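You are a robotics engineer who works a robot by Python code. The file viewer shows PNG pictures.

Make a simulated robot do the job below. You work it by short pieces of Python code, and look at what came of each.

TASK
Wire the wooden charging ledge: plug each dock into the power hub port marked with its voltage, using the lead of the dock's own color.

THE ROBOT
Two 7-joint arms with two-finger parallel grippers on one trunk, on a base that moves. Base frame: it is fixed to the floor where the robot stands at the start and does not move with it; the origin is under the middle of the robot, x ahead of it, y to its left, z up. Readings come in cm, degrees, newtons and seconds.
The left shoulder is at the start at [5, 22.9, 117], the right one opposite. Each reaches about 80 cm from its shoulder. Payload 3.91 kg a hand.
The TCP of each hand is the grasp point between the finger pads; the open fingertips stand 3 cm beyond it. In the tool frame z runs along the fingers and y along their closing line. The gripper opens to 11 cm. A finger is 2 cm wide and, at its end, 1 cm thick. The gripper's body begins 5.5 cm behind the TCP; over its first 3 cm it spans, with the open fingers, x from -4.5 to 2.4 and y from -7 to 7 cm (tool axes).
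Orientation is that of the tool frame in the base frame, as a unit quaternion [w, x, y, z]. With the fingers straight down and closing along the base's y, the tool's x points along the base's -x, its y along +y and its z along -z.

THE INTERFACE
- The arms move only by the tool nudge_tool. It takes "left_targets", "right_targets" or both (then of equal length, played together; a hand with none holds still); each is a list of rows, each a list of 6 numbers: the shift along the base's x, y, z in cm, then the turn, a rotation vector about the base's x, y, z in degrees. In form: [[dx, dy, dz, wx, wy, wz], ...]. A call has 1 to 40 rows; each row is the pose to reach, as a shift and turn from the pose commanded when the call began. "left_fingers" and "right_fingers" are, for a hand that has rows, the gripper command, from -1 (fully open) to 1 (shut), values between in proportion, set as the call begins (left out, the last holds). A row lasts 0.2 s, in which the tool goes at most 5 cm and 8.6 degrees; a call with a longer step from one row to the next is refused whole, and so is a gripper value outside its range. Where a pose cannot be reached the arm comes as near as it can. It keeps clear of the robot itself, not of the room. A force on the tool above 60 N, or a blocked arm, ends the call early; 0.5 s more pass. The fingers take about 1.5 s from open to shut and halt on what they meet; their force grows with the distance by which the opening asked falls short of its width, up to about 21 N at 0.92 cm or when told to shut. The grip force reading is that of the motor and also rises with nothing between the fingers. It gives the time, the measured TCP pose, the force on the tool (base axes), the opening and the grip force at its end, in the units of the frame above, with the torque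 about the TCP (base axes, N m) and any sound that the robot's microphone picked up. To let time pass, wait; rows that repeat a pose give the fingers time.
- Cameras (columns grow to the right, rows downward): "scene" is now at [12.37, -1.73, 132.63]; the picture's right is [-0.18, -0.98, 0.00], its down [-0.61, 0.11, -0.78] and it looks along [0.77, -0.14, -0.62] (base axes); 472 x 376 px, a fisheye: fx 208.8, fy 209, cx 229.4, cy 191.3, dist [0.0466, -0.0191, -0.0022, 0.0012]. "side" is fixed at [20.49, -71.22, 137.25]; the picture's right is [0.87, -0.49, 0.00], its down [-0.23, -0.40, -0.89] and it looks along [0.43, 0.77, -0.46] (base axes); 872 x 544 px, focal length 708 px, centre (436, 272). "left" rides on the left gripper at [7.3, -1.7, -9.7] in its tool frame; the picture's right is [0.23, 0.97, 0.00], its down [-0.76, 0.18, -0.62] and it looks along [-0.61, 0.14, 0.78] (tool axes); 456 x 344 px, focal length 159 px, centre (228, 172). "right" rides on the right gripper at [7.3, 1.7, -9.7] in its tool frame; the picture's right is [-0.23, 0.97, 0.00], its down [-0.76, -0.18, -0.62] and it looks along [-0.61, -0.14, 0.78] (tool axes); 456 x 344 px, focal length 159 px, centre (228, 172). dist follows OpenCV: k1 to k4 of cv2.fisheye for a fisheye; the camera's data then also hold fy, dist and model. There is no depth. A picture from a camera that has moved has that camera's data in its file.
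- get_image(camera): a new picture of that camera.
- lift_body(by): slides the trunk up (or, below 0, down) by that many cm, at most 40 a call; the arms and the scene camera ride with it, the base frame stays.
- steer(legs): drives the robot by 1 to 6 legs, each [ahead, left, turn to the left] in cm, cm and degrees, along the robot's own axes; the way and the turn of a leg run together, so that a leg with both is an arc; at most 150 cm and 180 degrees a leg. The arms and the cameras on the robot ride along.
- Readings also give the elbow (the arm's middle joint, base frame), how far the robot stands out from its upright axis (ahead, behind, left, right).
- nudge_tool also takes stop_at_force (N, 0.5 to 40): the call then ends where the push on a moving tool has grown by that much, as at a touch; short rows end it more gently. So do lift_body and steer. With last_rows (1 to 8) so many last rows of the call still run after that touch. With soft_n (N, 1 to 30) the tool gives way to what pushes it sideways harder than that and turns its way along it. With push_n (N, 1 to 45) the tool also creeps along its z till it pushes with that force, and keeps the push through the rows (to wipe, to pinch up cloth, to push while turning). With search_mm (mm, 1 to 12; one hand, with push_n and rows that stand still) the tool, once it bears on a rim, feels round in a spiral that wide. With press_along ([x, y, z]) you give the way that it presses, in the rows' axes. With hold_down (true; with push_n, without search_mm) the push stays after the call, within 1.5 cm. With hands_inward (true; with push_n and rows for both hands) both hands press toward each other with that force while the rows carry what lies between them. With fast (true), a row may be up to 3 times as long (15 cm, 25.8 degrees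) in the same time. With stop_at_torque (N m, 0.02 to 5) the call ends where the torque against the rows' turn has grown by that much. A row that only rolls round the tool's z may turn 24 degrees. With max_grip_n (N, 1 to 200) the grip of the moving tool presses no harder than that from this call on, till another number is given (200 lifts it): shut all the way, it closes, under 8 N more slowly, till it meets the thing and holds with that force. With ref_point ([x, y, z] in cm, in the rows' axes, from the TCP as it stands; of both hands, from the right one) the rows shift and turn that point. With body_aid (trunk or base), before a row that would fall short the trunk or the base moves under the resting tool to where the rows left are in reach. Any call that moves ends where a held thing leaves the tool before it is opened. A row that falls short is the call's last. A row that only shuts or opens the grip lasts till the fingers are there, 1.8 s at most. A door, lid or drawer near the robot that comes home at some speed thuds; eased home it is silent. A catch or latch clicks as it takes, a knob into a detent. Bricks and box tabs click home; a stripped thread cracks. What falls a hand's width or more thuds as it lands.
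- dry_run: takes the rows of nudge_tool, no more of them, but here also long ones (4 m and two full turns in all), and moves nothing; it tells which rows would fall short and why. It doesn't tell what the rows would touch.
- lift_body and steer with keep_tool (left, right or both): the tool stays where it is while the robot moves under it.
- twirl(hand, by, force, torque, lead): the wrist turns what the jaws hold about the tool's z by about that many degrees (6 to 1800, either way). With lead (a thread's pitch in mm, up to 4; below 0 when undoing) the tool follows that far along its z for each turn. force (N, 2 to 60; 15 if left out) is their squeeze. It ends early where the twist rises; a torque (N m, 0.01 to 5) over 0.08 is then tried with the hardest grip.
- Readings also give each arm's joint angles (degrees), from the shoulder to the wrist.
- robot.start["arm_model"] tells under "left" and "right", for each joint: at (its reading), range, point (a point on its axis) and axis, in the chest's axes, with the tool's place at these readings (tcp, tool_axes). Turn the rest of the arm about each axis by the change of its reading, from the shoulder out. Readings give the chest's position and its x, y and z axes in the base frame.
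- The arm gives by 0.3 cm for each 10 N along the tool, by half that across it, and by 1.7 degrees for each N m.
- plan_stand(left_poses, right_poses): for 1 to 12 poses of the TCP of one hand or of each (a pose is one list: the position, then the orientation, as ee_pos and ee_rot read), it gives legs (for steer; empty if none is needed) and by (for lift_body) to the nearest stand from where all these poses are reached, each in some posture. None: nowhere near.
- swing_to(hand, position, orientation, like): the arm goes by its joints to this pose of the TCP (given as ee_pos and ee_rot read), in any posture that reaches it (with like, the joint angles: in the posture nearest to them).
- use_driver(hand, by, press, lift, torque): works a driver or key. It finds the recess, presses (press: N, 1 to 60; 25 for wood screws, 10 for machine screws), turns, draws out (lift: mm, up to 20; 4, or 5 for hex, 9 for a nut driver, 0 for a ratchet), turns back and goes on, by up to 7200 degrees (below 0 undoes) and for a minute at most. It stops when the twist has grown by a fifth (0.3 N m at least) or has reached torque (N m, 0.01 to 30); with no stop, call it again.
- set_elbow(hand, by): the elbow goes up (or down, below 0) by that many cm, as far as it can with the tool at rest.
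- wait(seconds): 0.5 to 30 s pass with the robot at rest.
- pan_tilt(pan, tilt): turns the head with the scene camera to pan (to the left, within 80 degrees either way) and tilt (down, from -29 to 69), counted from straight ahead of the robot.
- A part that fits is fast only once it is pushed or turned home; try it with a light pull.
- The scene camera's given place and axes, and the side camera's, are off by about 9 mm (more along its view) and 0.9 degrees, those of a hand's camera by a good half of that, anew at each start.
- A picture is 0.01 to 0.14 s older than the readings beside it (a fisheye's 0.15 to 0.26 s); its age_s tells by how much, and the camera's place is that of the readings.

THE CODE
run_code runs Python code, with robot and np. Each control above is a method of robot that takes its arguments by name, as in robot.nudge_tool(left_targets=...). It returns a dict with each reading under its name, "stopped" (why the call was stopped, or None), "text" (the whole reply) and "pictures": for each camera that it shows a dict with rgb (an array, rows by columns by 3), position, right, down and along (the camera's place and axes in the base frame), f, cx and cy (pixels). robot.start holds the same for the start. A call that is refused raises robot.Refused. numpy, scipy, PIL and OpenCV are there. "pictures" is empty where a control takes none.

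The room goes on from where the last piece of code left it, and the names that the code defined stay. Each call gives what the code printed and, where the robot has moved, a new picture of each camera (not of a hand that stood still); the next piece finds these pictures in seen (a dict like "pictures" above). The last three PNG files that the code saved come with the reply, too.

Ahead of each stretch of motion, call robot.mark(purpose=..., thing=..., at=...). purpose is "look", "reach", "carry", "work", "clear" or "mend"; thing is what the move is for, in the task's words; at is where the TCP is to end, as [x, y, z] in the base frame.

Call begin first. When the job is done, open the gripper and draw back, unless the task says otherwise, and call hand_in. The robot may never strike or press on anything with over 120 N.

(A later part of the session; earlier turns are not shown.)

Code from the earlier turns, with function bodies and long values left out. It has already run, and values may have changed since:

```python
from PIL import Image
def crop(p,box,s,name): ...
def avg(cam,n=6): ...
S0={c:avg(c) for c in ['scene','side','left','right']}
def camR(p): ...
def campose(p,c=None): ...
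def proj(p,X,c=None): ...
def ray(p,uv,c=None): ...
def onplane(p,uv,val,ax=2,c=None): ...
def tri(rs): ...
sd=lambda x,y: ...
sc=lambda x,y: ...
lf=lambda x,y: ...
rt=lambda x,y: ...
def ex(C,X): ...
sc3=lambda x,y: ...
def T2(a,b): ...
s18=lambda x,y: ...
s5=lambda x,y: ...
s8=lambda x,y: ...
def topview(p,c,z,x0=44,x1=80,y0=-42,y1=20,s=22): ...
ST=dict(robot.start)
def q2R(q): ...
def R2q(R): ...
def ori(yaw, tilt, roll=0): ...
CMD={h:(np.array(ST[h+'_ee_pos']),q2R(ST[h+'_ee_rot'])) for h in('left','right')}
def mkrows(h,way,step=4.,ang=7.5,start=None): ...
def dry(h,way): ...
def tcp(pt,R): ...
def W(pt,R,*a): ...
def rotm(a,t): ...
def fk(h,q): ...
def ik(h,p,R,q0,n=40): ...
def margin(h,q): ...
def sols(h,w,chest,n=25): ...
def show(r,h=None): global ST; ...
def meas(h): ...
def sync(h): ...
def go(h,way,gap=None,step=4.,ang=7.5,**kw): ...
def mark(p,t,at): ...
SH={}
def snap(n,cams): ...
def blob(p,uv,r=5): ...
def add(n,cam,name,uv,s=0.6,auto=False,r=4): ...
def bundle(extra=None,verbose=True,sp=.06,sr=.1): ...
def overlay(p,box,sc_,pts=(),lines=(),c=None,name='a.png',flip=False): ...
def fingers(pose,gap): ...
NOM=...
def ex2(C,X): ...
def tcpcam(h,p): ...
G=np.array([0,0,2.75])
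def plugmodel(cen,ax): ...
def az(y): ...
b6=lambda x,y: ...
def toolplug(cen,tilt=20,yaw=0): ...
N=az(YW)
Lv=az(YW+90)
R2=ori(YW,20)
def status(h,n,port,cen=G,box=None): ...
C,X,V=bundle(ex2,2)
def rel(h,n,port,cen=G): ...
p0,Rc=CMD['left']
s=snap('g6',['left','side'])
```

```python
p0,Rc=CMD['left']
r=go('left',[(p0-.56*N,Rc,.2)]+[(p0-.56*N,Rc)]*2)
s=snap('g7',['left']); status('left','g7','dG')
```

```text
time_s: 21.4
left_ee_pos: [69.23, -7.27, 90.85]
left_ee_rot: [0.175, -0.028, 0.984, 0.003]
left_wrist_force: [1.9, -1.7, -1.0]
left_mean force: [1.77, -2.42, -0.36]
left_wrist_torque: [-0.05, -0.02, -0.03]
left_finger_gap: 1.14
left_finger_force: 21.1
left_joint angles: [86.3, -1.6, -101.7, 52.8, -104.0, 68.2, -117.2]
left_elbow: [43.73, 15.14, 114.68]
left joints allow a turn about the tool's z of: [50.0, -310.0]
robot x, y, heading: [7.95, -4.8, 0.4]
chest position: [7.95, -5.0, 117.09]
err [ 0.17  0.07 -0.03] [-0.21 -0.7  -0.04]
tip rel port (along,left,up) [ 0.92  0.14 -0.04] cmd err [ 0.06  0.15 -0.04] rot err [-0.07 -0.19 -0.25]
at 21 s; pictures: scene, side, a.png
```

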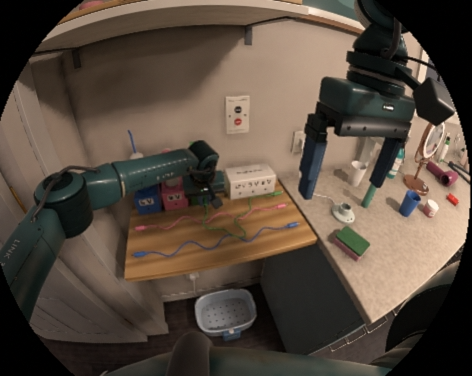

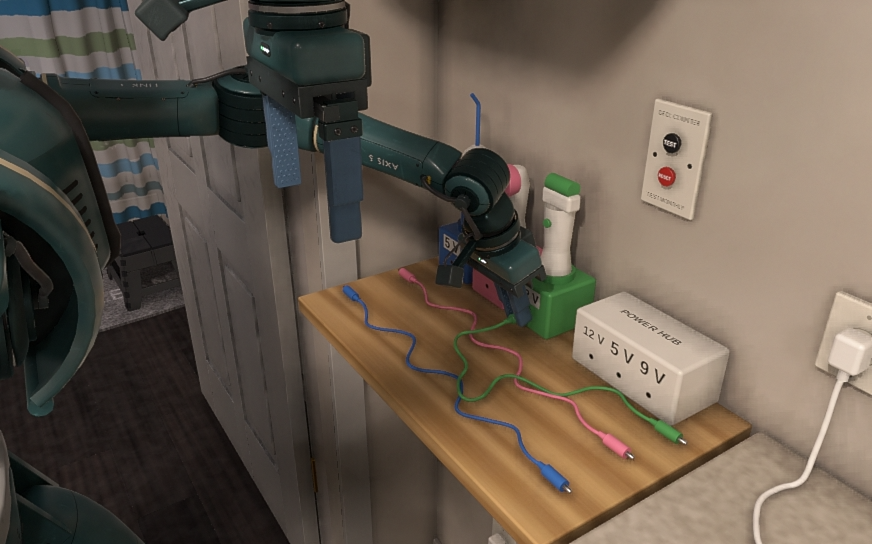

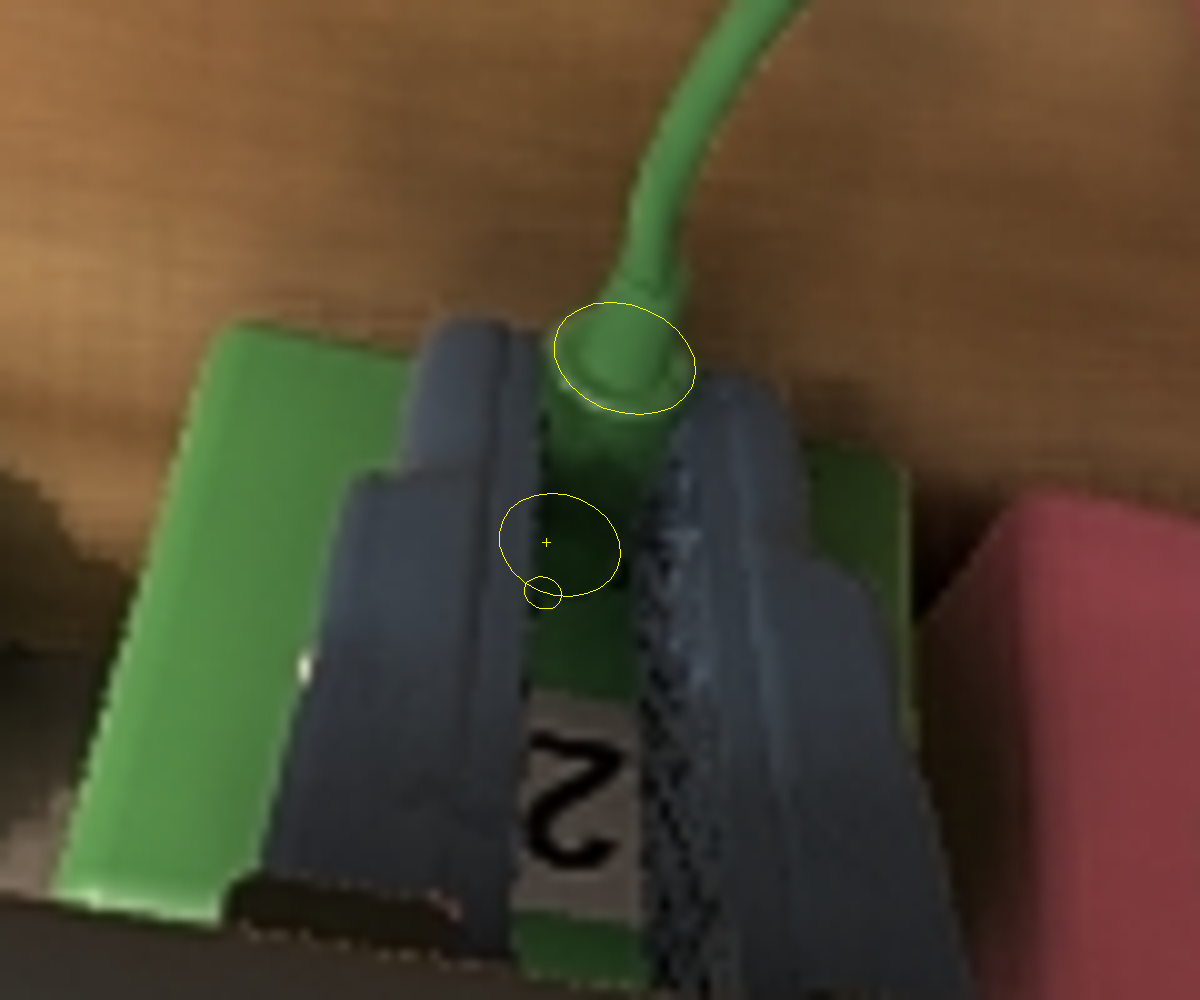

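```python
for uv in [(297/3,553/3),(180/3,685/3),(1045/3,668/3),(1128/3,797/3)]:
    print(onplane(NOM['left'],uv,2.4,0,C['left']))
print('dock top',T2(s5(598,478),sc(577,343)[1]),onplane(S0['side'],s5(598,478),71.8,0,C['side']))
Image.fromarray(np.hstack([topview(SH[n]['left'],C['left']+V[n,'left'],86.6,51,66,5,17,50) for n in ['g1','g2']])).save('a.png')
```

```text
[ 2.4  -5.44 -5.61]
[ 2.4  -5.41 -7.42]
[ 2.4   5.35 -5.61]
[ 2.4   5.27 -7.49]
dock top (array([ 71.89, -11.18,  93.52]), np.float64(0.62)) [ 71.8  -10.96  92.79]
at 21 s; pictures: a.png
```

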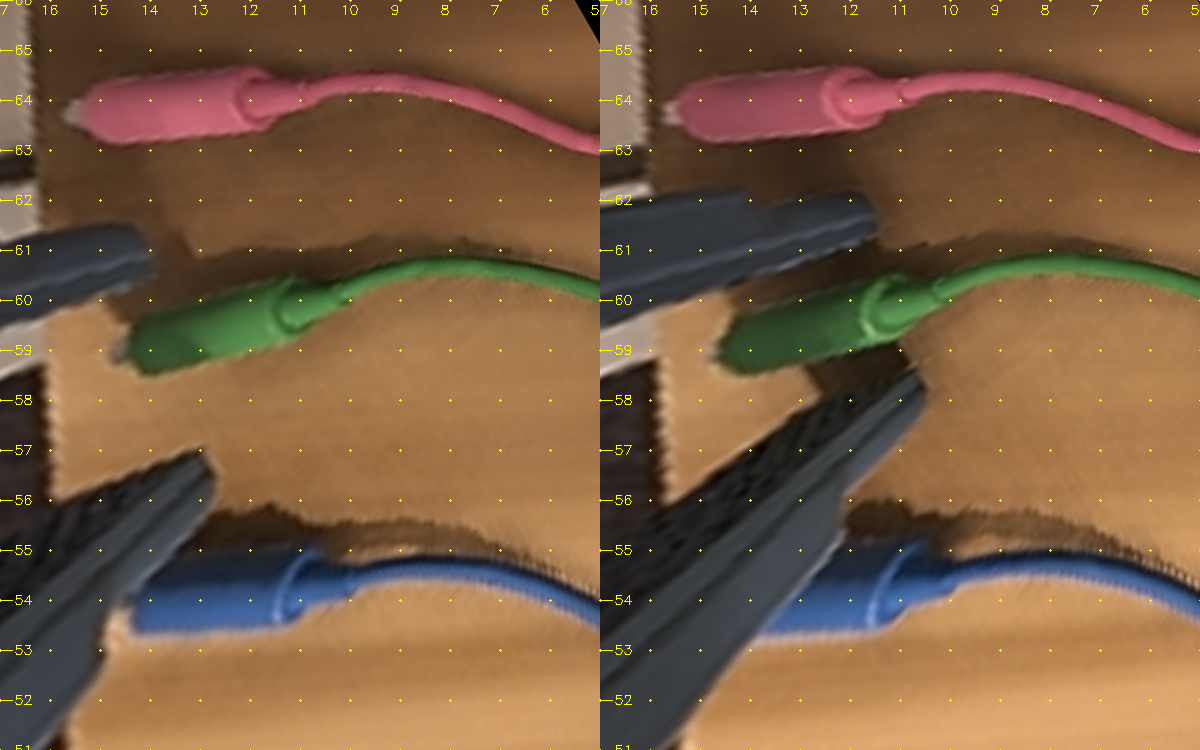

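```python
def release(h,thing,gap=2.8):
    p0,Rc=CMD[h]; e=p0-2*N+[0,0,3]
    mark('clear',thing,e)
    return go(h,[(p0+.08*N,Rc)]*3+[(e,Rc,1.3)],gap=gap)
release('left','green lead at the green dock')
s=snap('g8',['left','side'])
u,v=proj(s['side'],X['dG'],C['side']).astype(int)
R1=ori(95,20); pk=np.array([63.9,13.35,86.6]); off=np.array([.13,.1,0])
mark('reach','pink lead, plug for the dock',tcp(pk,R1))
r=go('left',[W([62.5,3,92],ori(50,20)),W(pk-off+[0,0,2.3],R1)],ang=7)
s=snap('p1',['left','side'])
print(tcpcam('left',s['left'])[0]+R1.apply(G)-pk)
overlay(s['left'],(160,90,300,210),8,[],plugmodel(pk,az(95)),C['left'])
overlay(s['side'],(u-60,v-35,u+30,v+35),12,[],plugmodel(X['dG']-1.4*N,N)[:2],C['side'],'b.png');
```

```text
time_s: 23.4
left_ee_pos: [66.94, -7.33, 93.82]
left_ee_rot: [0.176, -0.032, 0.984, 0.004]
left_wrist_force: [-0.6, -0.1, 0.6]
left_wrist_torque: [-0.01, 0.0, 0.0]
left_finger_gap: 2.85
left_finger_force: 0.1
left_joint angles: [90.1, 1.9, -101.1, 62.6, -103.7, 71.8, -111.5]
left_elbow: [43.93, 17.05, 116.75]
left joints allow a turn about the tool's z of: [60.0, -300.0]
robot x, y, heading: [7.94, -4.8, 0.4]
chest position: [7.93, -4.98, 117.09]
err [-0.12  0.13 -0.06] [-0.17 -0.82  0.43]
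time_s: 26.6
left_ee_pos: [63.71, 12.56, 91.52]
left_ee_rot: [-0.119, 0.727, -0.664, -0.131]
left_wrist_force: [-0.3, 0.1, -0.1]
left_wrist_torque: [0.01, -0.02, -0.01]
left_finger_gap: 2.85
left_finger_force: 0.0
left_joint angles: [88.3, 18.7, -102.3, 65.9, -98.4, 94.0, -36.8]
left_elbow: [43.06, 25.79, 115.8]
left joints allow a turn about the tool's z of: [130.0, -210.0]
robot x, y, heading: [7.94, -4.8, 0.4]
chest position: [7.92, -4.99, 117.09]
err [-0.14  0.25  0.04] [0.37 0.09 0.2 ]
[-0.31  0.13  2.29]
at 27 s; pictures: scene, left, side, a.png, b.png
```

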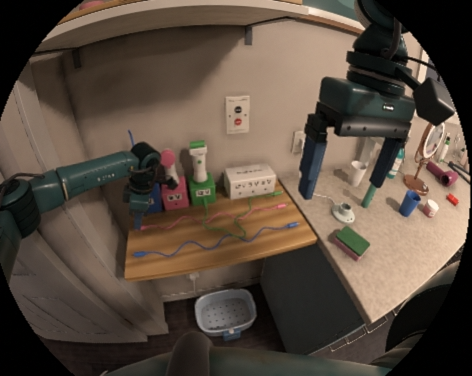

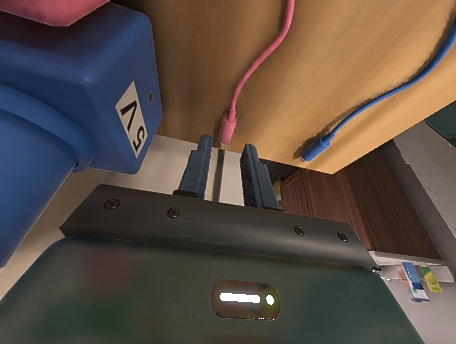

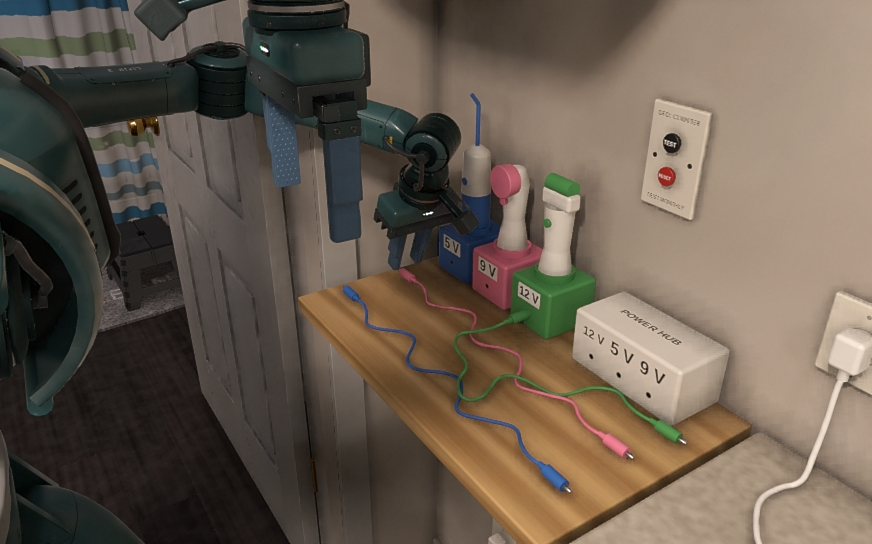

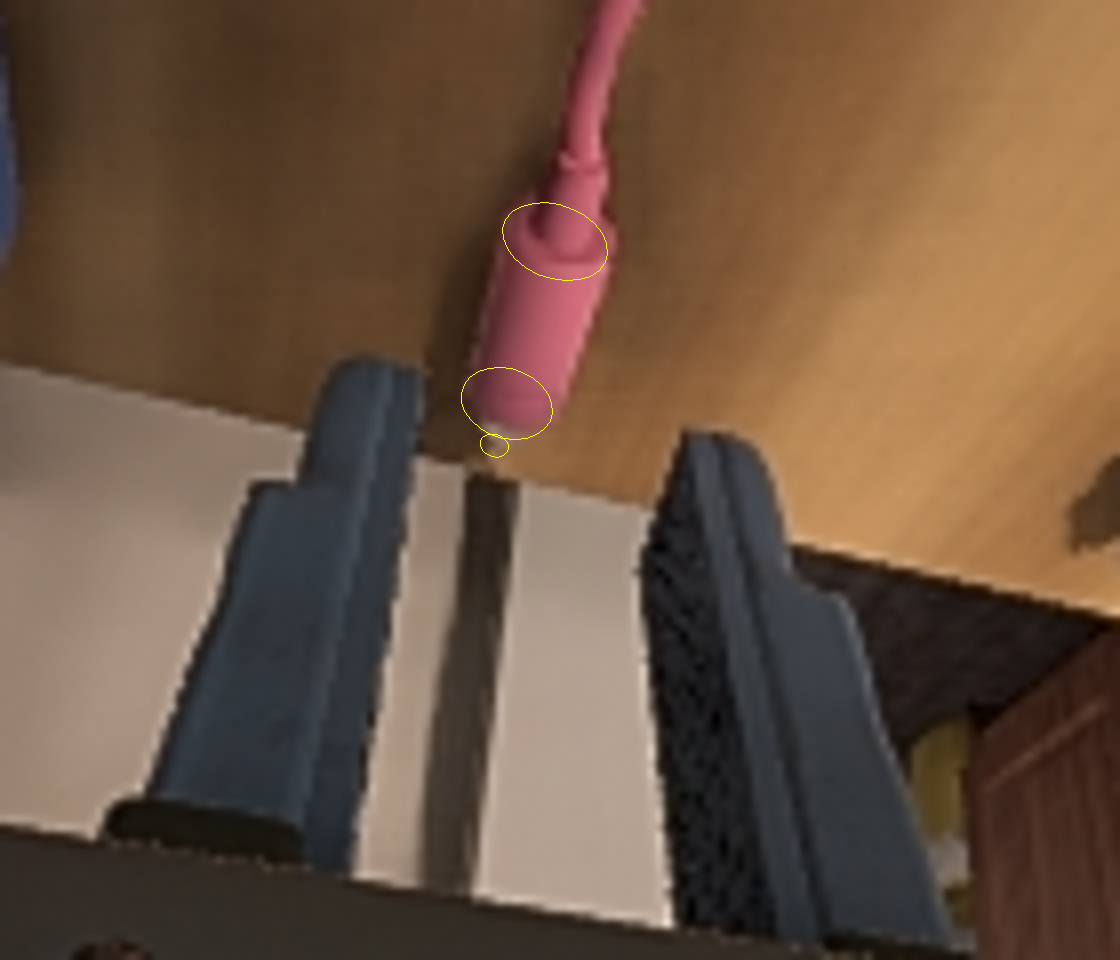

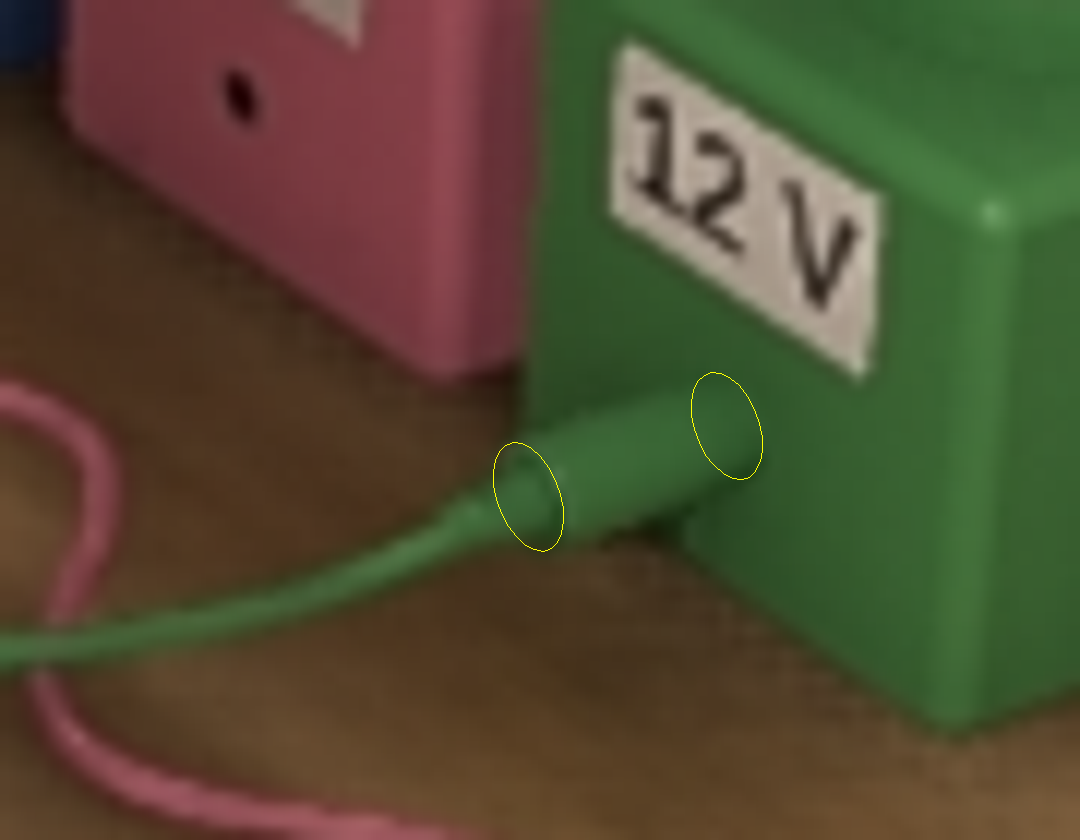

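```python
def plugfrom(h,n,rear,front,box=(160,90),sc_=8):
    a,b=[onplane(SH[n][h],np.array(box)+np.array(q)/sc_,86.6,2,C[h]) for q in(rear,front)]
    print('plug',(a+b)/2,'len',np.linalg.norm(b-a),'yaw',np.degrees(np.arctan2(*(b-a)[[1,0]]))); return (a+b)/2
def grab(h,n,cen,dz=0.02):
    p,R=tcpcam(h,SH[n][h]); d=cen-(p+R.apply(G)); d[2]=86.6+dz-(.5*(p+SH[n]['pose'][h][0])+R.apply(G))[2]
    p0,Rc=CMD[h]; print('shift',d)
    r=go(h,[(p0+d+[0,0,.5],Rc,.65),(p0+d,Rc,.25)])
    assert np.linalg.norm(r[h+'_wrist_force'])<8
    return go(h,[CMD[h]]*3,gap=0)
cen=plugfrom('left','p1',(564,229),(515,393))
grab('left','p1',cen)
s=snap('p2',['left'])
overlay(dict(NOM['left'],rgb=s['left']['rgb']),(180,110,280,190),12,[],toolplug(G),C['left'],'c.png')
assert 1.0<ST['left_finger_gap']<1.3
mark('carry','pink lead to the pink 9 V dock',tcp(X['dP']-1.4*N,R2))
r=go('left',[W([63.5,12.8,89.2],ori(92,20),1.5),W([62.5,6.5,90],ori(48,20)),W(X['dP']-5.5*N+[0,.3,.3],ori(8,20)),W(X['dP']-4.0*N,R2,1)],ang=7)
s=snap('p3',['left','side']); status('left','p3','dP')
```

```text
plug [63.85 13.15 86.6 ] len 2.775210004980684 yaw 95.23630326751713
shift [ 0.28 -0.35 -2.3 ]
time_s: 27.8
left_ee_pos: [64.05, 11.99, 89.12]
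left_ee_rot: [-0.119, 0.726, -0.664, -0.131]
left_wrist_force: [-0.8, 0.3, 0.2]
left_wrist_torque: [-0.01, -0.05, -0.01]
left_finger_gap: 2.83
left_finger_force: 0.2
left_joint angles: [85.9, 16.9, -103.1, 63.0, -99.5, 91.7, -37.2]
left_elbow: [42.75, 25.1, 114.44]
left joints allow a turn about the tool's z of: [130.0, -210.0]
robot x, y, heading: [7.94, -4.8, 0.4]
chest position: [7.92, -4.99, 117.09]
err [-0.08  0.02 -0.07] [0.39 0.1  0.12]
time_s: 29.0
left_ee_pos: [64.04, 11.98, 89.13]
left_ee_rot: [-0.119, 0.726, -0.664, -0.131]
left_wrist_force: [-1.0, -0.4, 0.0]
left_mean force: [0.04, -0.06, 0.18]
left_wrist_torque: [0.0, 0.03, -0.01]
left_finger_gap: 1.13
left_finger_force: 21.2
left_joint angles: [85.9, 16.9, -103.1, 63.0, -99.5, 91.7, -37.2]
left_elbow: [42.75, 25.1, 114.44]
left joints allow a turn about the tool's z of: [130.0, -210.0]
robot x, y, heading: [7.94, -4.8, 0.4]
chest position: [7.92, -4.98, 117.09]
err [-0.09  0.01 -0.06] [0.39 0.1  0.12]
time_s: 32.9
left_ee_pos: [66.01, 1.5, 90.83]
left_ee_rot: [0.179, -0.029, 0.983, 0.007]
left_wrist_force: [-0.4, 0.0, -0.1]
left_wrist_torque: [-0.03, 0.02, 0.02]
left_finger_gap: 1.13
left_finger_force: 20.7
left_joint angles: [89.2, 17.2, -104.3, 77.6, -107.6, 67.5, -110.0]
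left_elbow: [43.16, 25.24, 116.2]
left joints allow a turn about the tool's z of: [60.0, -310.0]
robot x, y, heading: [7.94, -4.8, 0.4]
chest position: [7.93, -4.99, 117.09]
err [ 0.05  0.01 -0.05] [ 0.23 -0.63 -0.04]
tip rel port (along,left,up) [-1.67  0.05  0.14] cmd err [-0.01  0.05  0.1 ] rot err [ 0.08 -0.7  -0.06]
at 33 s; pictures: scene, left, side, c.png, a.png, b.png
```

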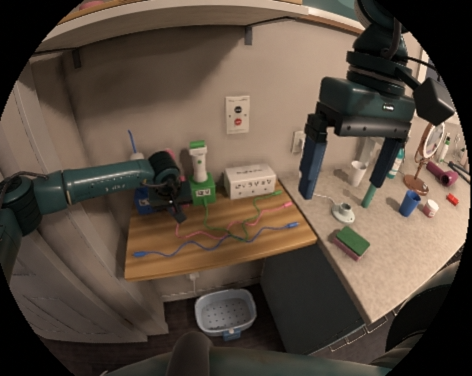

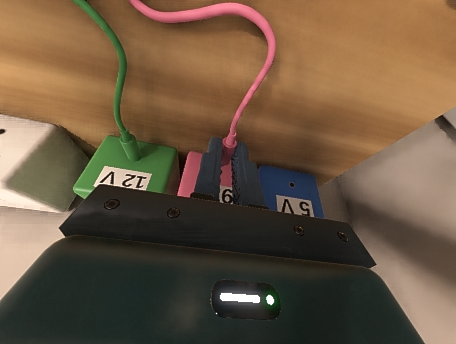

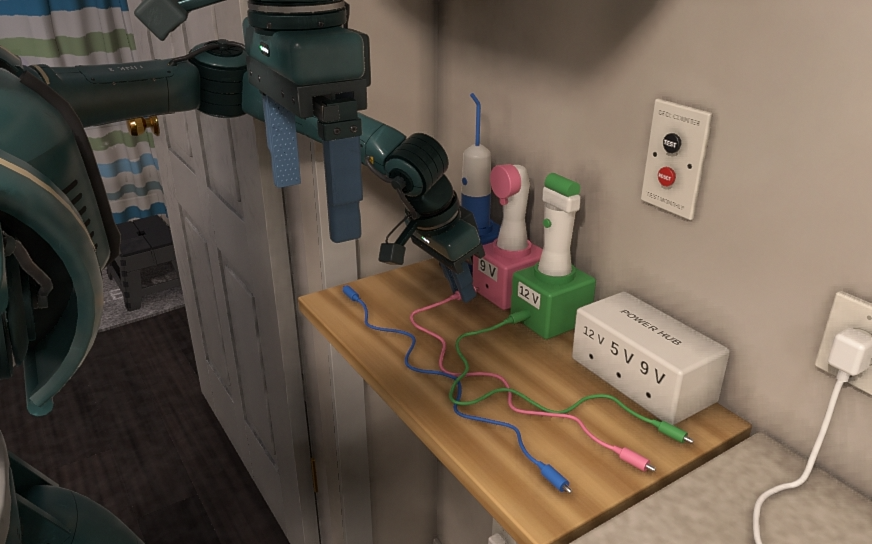

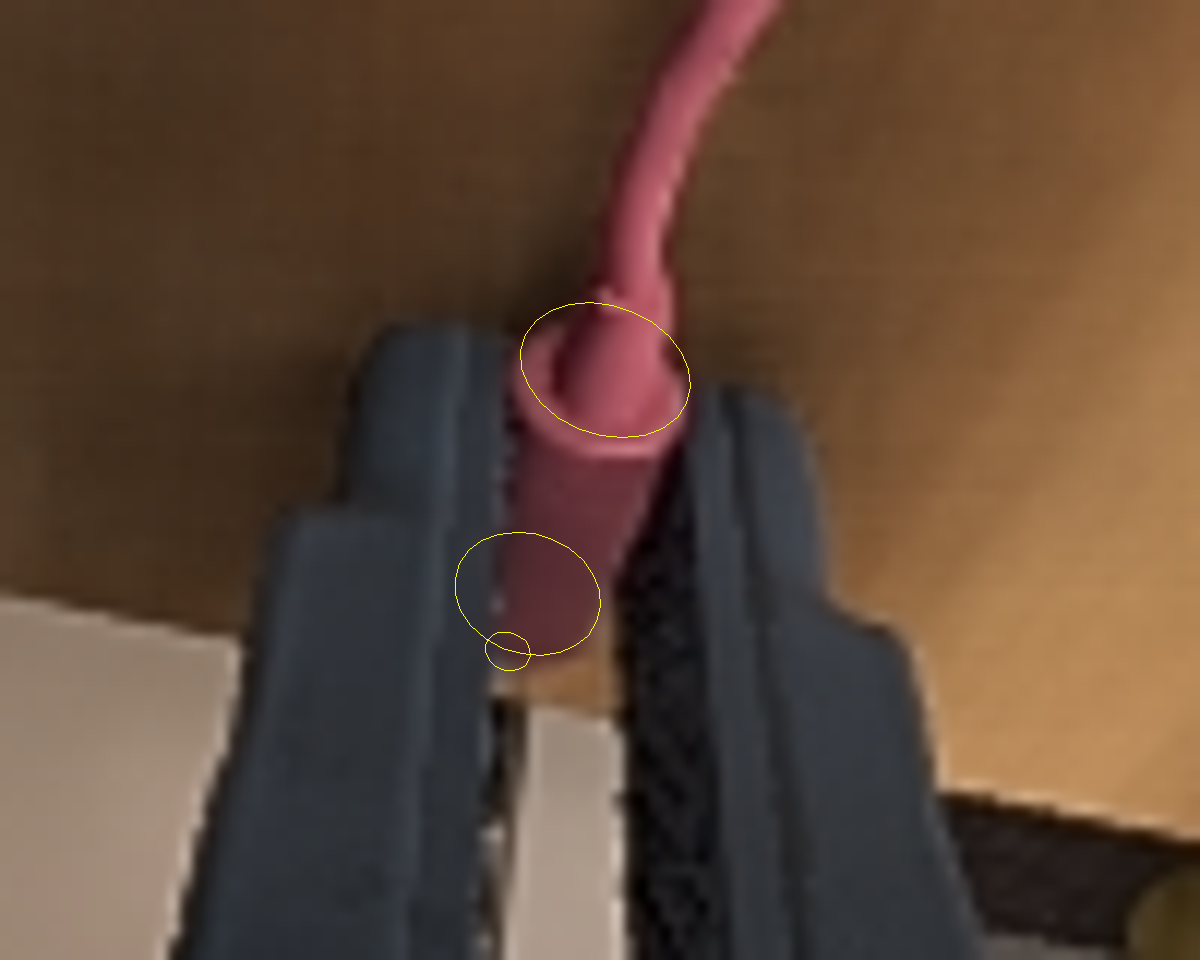

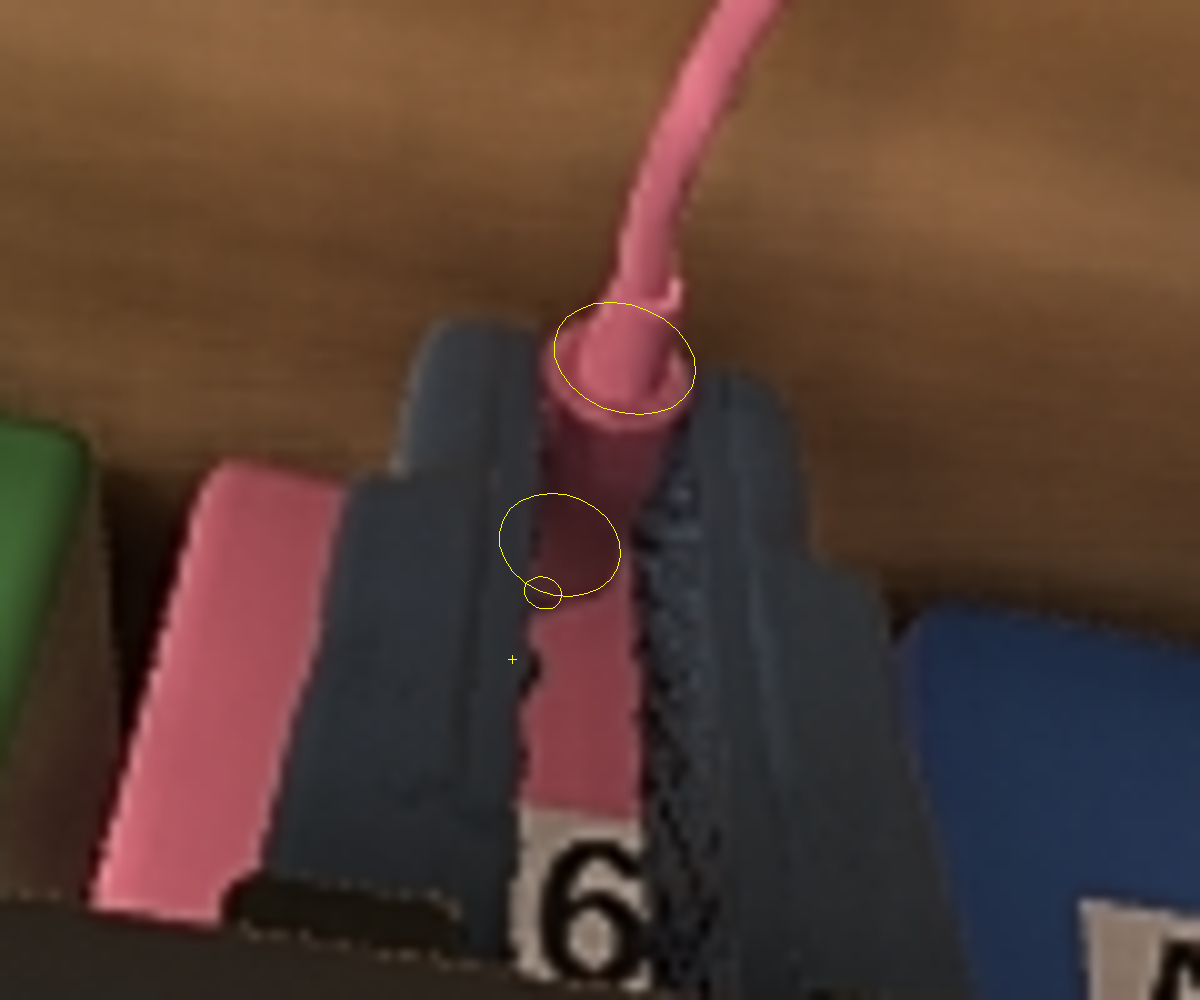

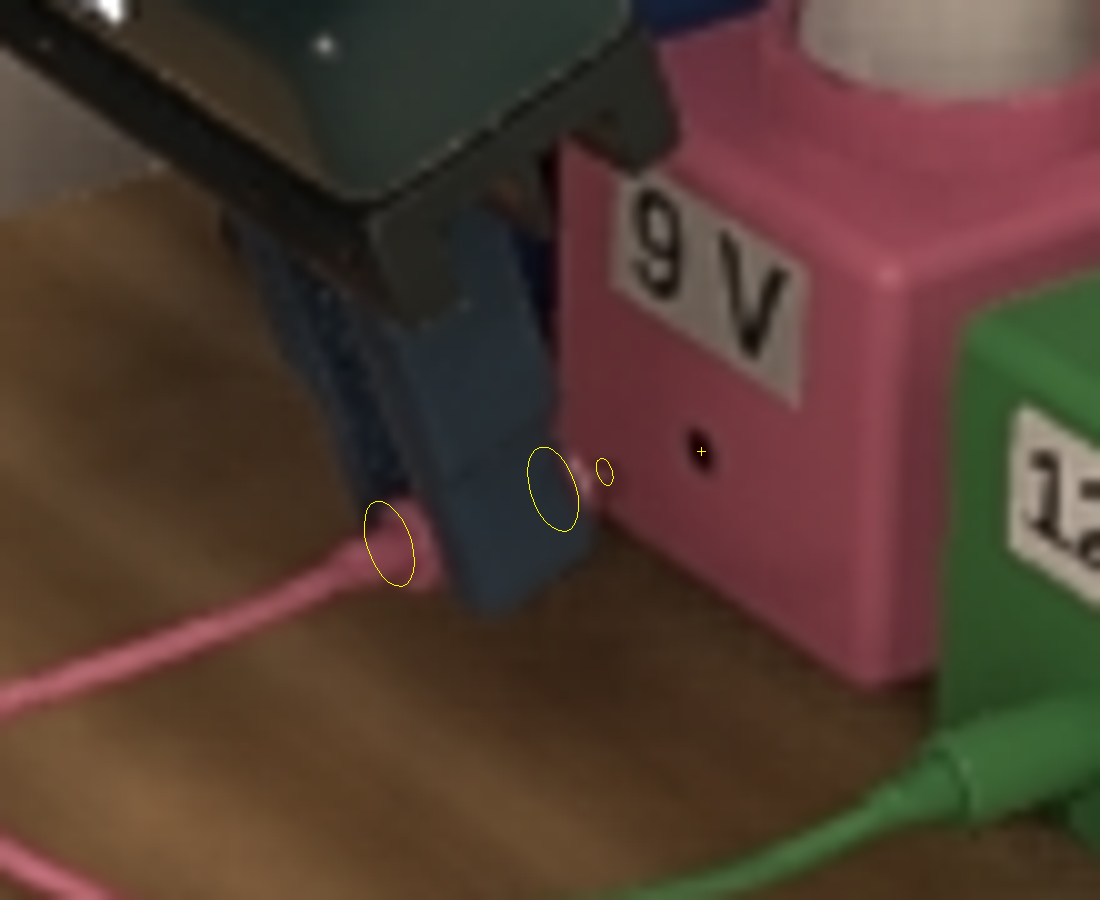

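```python
AXT=np.array([-np.cos(np.radians(20)),0,np.sin(np.radians(20))])
def aim(h,n,port,others=(),uv=None,fwd=0):
    s=SH[n]; p,R=tcpcam(h,s[h]); tip=p+R.apply(G+(2.3+fwd)*AXT); out=[]
    L=[(k,blob(s[h],proj(s[h],X[k],C[h]),6)) for k in others]+([(port,np.array([168,105])+np.array(uv)/10)] if uv else [])
    for k,q in L:
        t,d=ray(s[h],q,C[h]); P_=t+d*((X[k]-t)@N)/(d@N); e=tip-(X[port]+P_-X[k]); out.append([e@N,e@Lv,e[2]]); print(k,np.array(out[-1]))
    p,R=s['pose'][h]; e=p+R.apply(G+(2.3+fwd)*AXT)-X[port]; print('reading',np.array([e@N,e@Lv,e[2]]))
    return np.mean(out,0)
print('seated green:'); aim('left','g7','dG',['dP','h12'],fwd=.04); aim('left','g5','dG',['dP','h12'],fwd=.04)
print('pink'); aim('left','p3','dP',['dB'],(520,667),.15)
```

```text
seated green:
dP [ 0.96  0.02 -0.05]
h12 [ 0.96 -0.09  0.01]
reading [ 1.07  0.05 -0.02]
dP [ 0.42 -0.   -0.01]
h12 [ 0.42 -0.06 -0.01]
reading [ 0.43  0.   -0.03]
pink
dB [-1.52  0.03  0.02]
dP [-1.52 -0.05  0.06]
reading [-1.47  0.01 -0.01]
at 33 s; pictures: none, as the robot has not moved
```

```python
def insert(h,thing,port,e,extra=.5):
    mark('work',thing,tcp(X[port]-1.4*N,R2))
    p0,Rc=CMD[h]; p0=p0-e[1]*Lv-[0,0,e[2]]
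    return go(h,[(p0+(-e[0]-.3)*N,Rc,.48),(p0+(-e[0]+.97+extra)*N,Rc,.17)],stop_at_force=15)
r=insert('left','pink lead into the pink 9 V dock','dP',[-1.5,.02,.03])
s=snap('p4',['left','side']); status('left','p4','dP'); aim('left','p4','dP',['dB'],fwd=.15)
```

```text
time_s: 35.9
left_ee_pos: [68.44, 1.62, 90.86]
left_ee_rot: [0.173, -0.031, 0.984, 0.007]
left_wrist_force: [-11.4, 0.6, 1.5]
left_wrist_torque: [0.01, 0.3, 0.03]
left_finger_gap: 1.13
left_finger_force: 21.4
left_joint angles: [88.2, 14.3, -103.3, 68.9, -104.8, 66.9, -116.3]
left_elbow: [43.33, 23.97, 115.35]
left joints allow a turn about the tool's z of: [50.0, -310.0]
robot x, y, heading: [7.94, -4.8, 0.4]
chest position: [7.84, -4.87, 116.92]
heard: snap
err [-0.49 -0.03  0.01] [0.17 0.06 0.19]
tip rel port (along,left,up) [ 0.78  0.13 -0.14] cmd err [-0.49  0.12 -0.11] rot err [0.03 0.04 0.13]
dB [ 0.93  0.05 -0.07]
reading [ 0.93 -0.   -0.02]
at 36 s; pictures: scene, left, side, a.png, b.png
```

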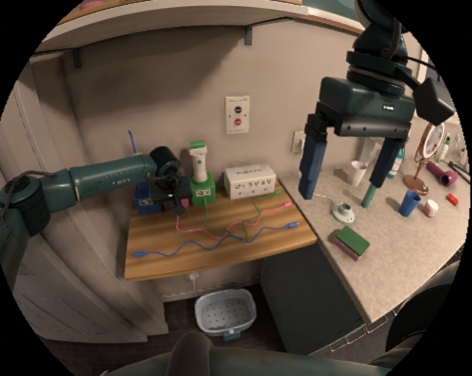

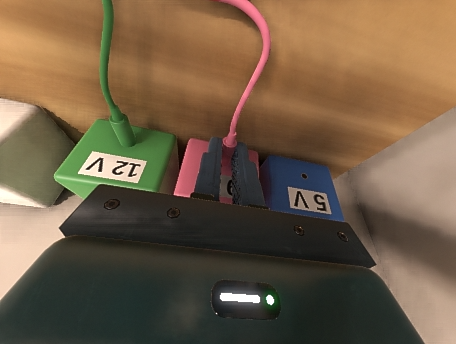

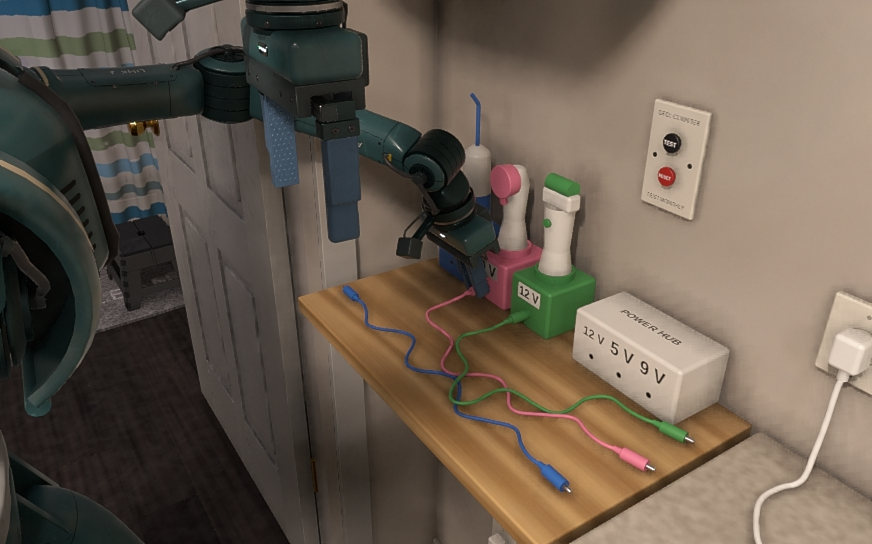

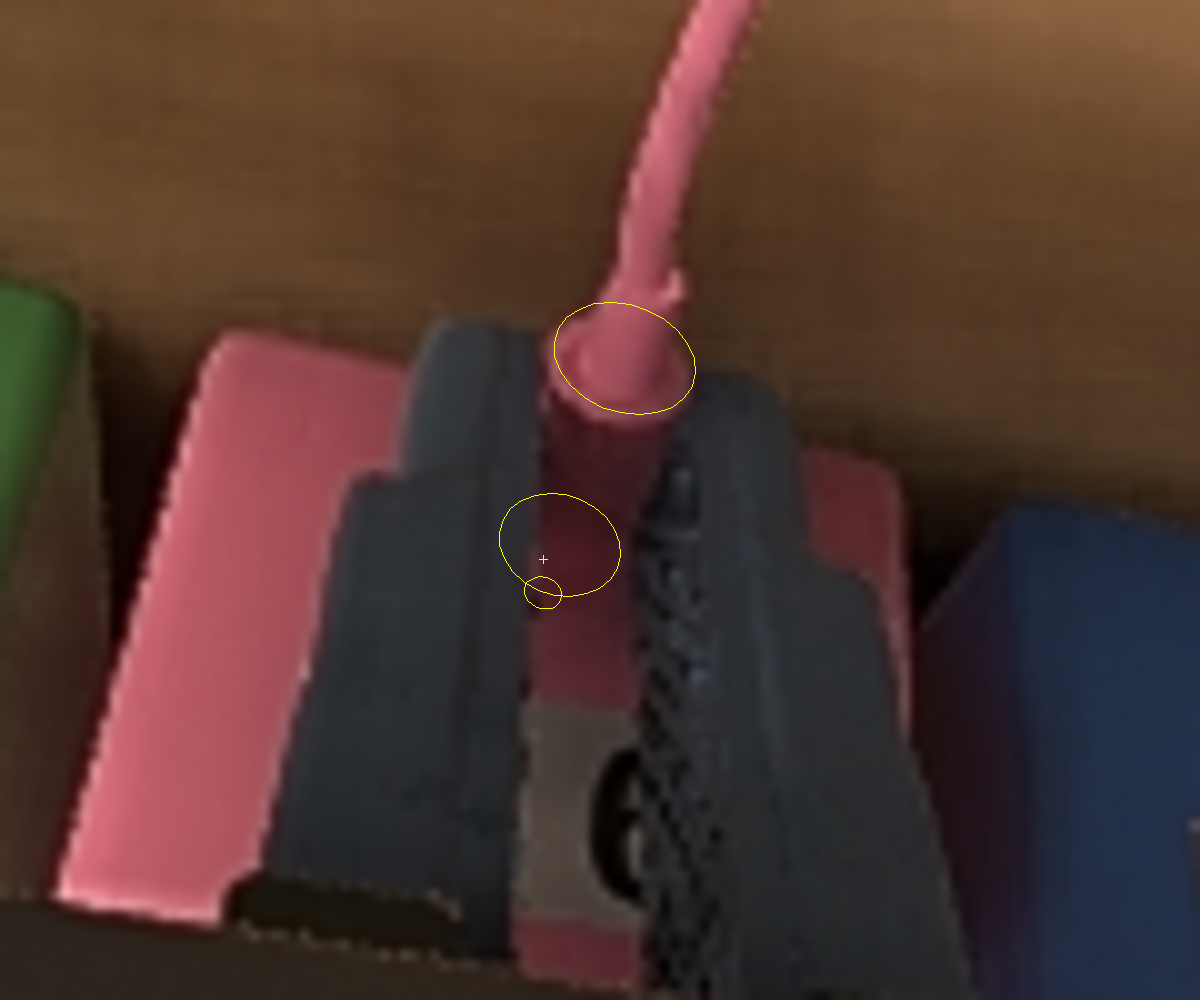

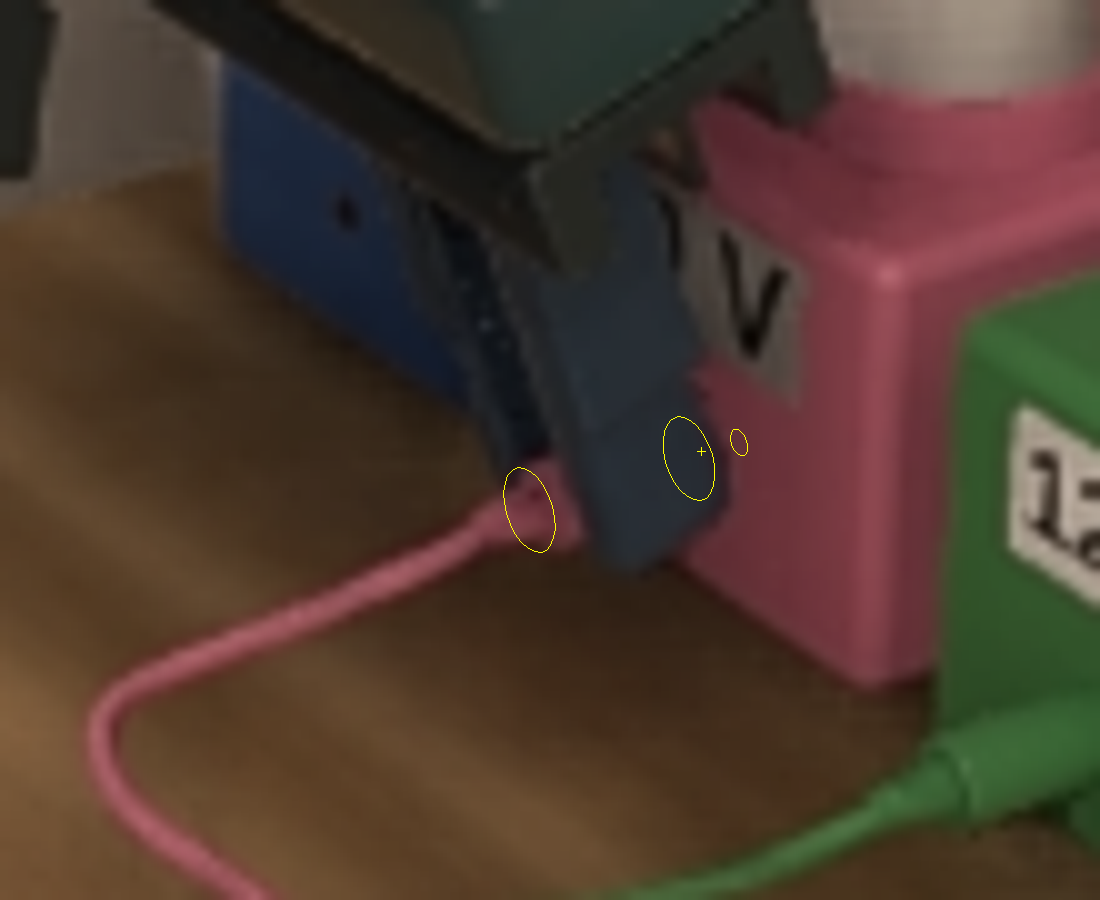

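```python
def tug(h):
    f=-np.dot(ST[h+'_wrist_force'],N); p0,Rc=CMD[h]; d=f/23+.13; a=meas(h)[0]
    r=go(h,[(p0-d*N,Rc,.25)]+[(p0-d*N,Rc)]*2); pull=np.dot(r[h+'_mean force'],N); mv=(meas(h)[0]-a)@N
    print('pull',pull,'moved',mv); return pull,mv
pull,mv=tug('left'); assert pull>1 and mv>-.2
release('left','pink lead at the pink dock')
R1=ori(93.5,20); pk=np.array([54.15,12.35,86.6])
mark('reach','blue lead, plug for the dock',tcp(pk,R1))
r=go('left',[W([60,7,92],ori(48,20)),W(pk+[0,-.15,2.3],R1)],ang=7)
s=snap('b1',['left','side'])
print(tcpcam('left',s['left'])[0]+R1.apply(G)-pk)
overlay(s['left'],(160,90,300,210),8,[],plugmodel(pk,az(93.5)),C['left'])
u,v=proj(s['side'],X['dP'],C['side']).astype(int)
overlay(s['side'],(u-60,v-35,u+30,v+35),12,[],plugmodel(X['dP']-1.4*N,N)[:2],C['side'],'b.png');
```

```text
time_s: 37.0
left_ee_pos: [68.41, 1.62, 90.83]
left_ee_rot: [0.179, -0.031, 0.983, 0.006]
left_wrist_force: [2.4, -1.2, -0.5]
left_mean force: [1.83, -1.24, -0.7]
left_wrist_torque: [-0.05, -0.02, -0.05]
left_finger_gap: 1.13
left_finger_force: 20.5
left_joint angles: [88.4, 14.9, -103.6, 70.4, -106.0, 66.4, -115.0]
left_elbow: [43.33, 24.13, 115.65]
left joints allow a turn about the tool's z of: [50.0, -310.0]
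robot x, y, heading: [7.95, -4.8, 0.4]
chest position: [7.96, -4.96, 116.97]
err [ 0.1   0.01 -0.02] [ 0.08 -0.64  0.17]
pull 1.7520634041137957 moved -0.029945630797635882
time_s: 39.1
left_ee_pos: [66.21, 1.53, 93.85]
left_ee_rot: [0.179, -0.031, 0.983, 0.005]
left_wrist_force: [1.3, -0.3, -0.4]
left_wrist_torque: [-0.01, 0.01, 0.03]
left_finger_gap: 2.86
left_finger_force: 0.1
left_joint angles: [91.8, 17.8, -102.7, 78.3, -105.5, 69.9, -111.1]
left_elbow: [42.69, 25.34, 117.23]
left joints allow a turn about the tool's z of: [60.0, -310.0]
robot x, y, heading: [7.94, -4.8, 0.4]
chest position: [7.93, -4.94, 116.97]
err [-0.1   0.04  0.  ] [-0.03 -0.64  0.15]
time_s: 42.4
left_ee_pos: [54.05, 11.35, 91.48]
left_ee_rot: [-0.121, 0.718, -0.674, -0.128]
left_wrist_force: [0.5, -0.1, -0.8]
left_wrist_torque: [0.04, -0.01, 0.0]
left_finger_gap: 2.86
left_finger_force: 0.1
left_joint angles: [89.8, 28.0, -103.6, 94.8, -98.1, 95.5, -18.9]
left_elbow: [41.37, 30.85, 116.69]
left joints allow a turn about the tool's z of: [150.0, -190.0]
robot x, y, heading: [7.94, -4.8, 0.4]
chest position: [7.93, -4.94, 117.0]
err [-0.16  0.09 -0.  ] [ 0.29 -0.05  0.11]
[-0.13 -0.04  2.22]
at 42 s; pictures: scene, left, side, a.png, b.png
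```

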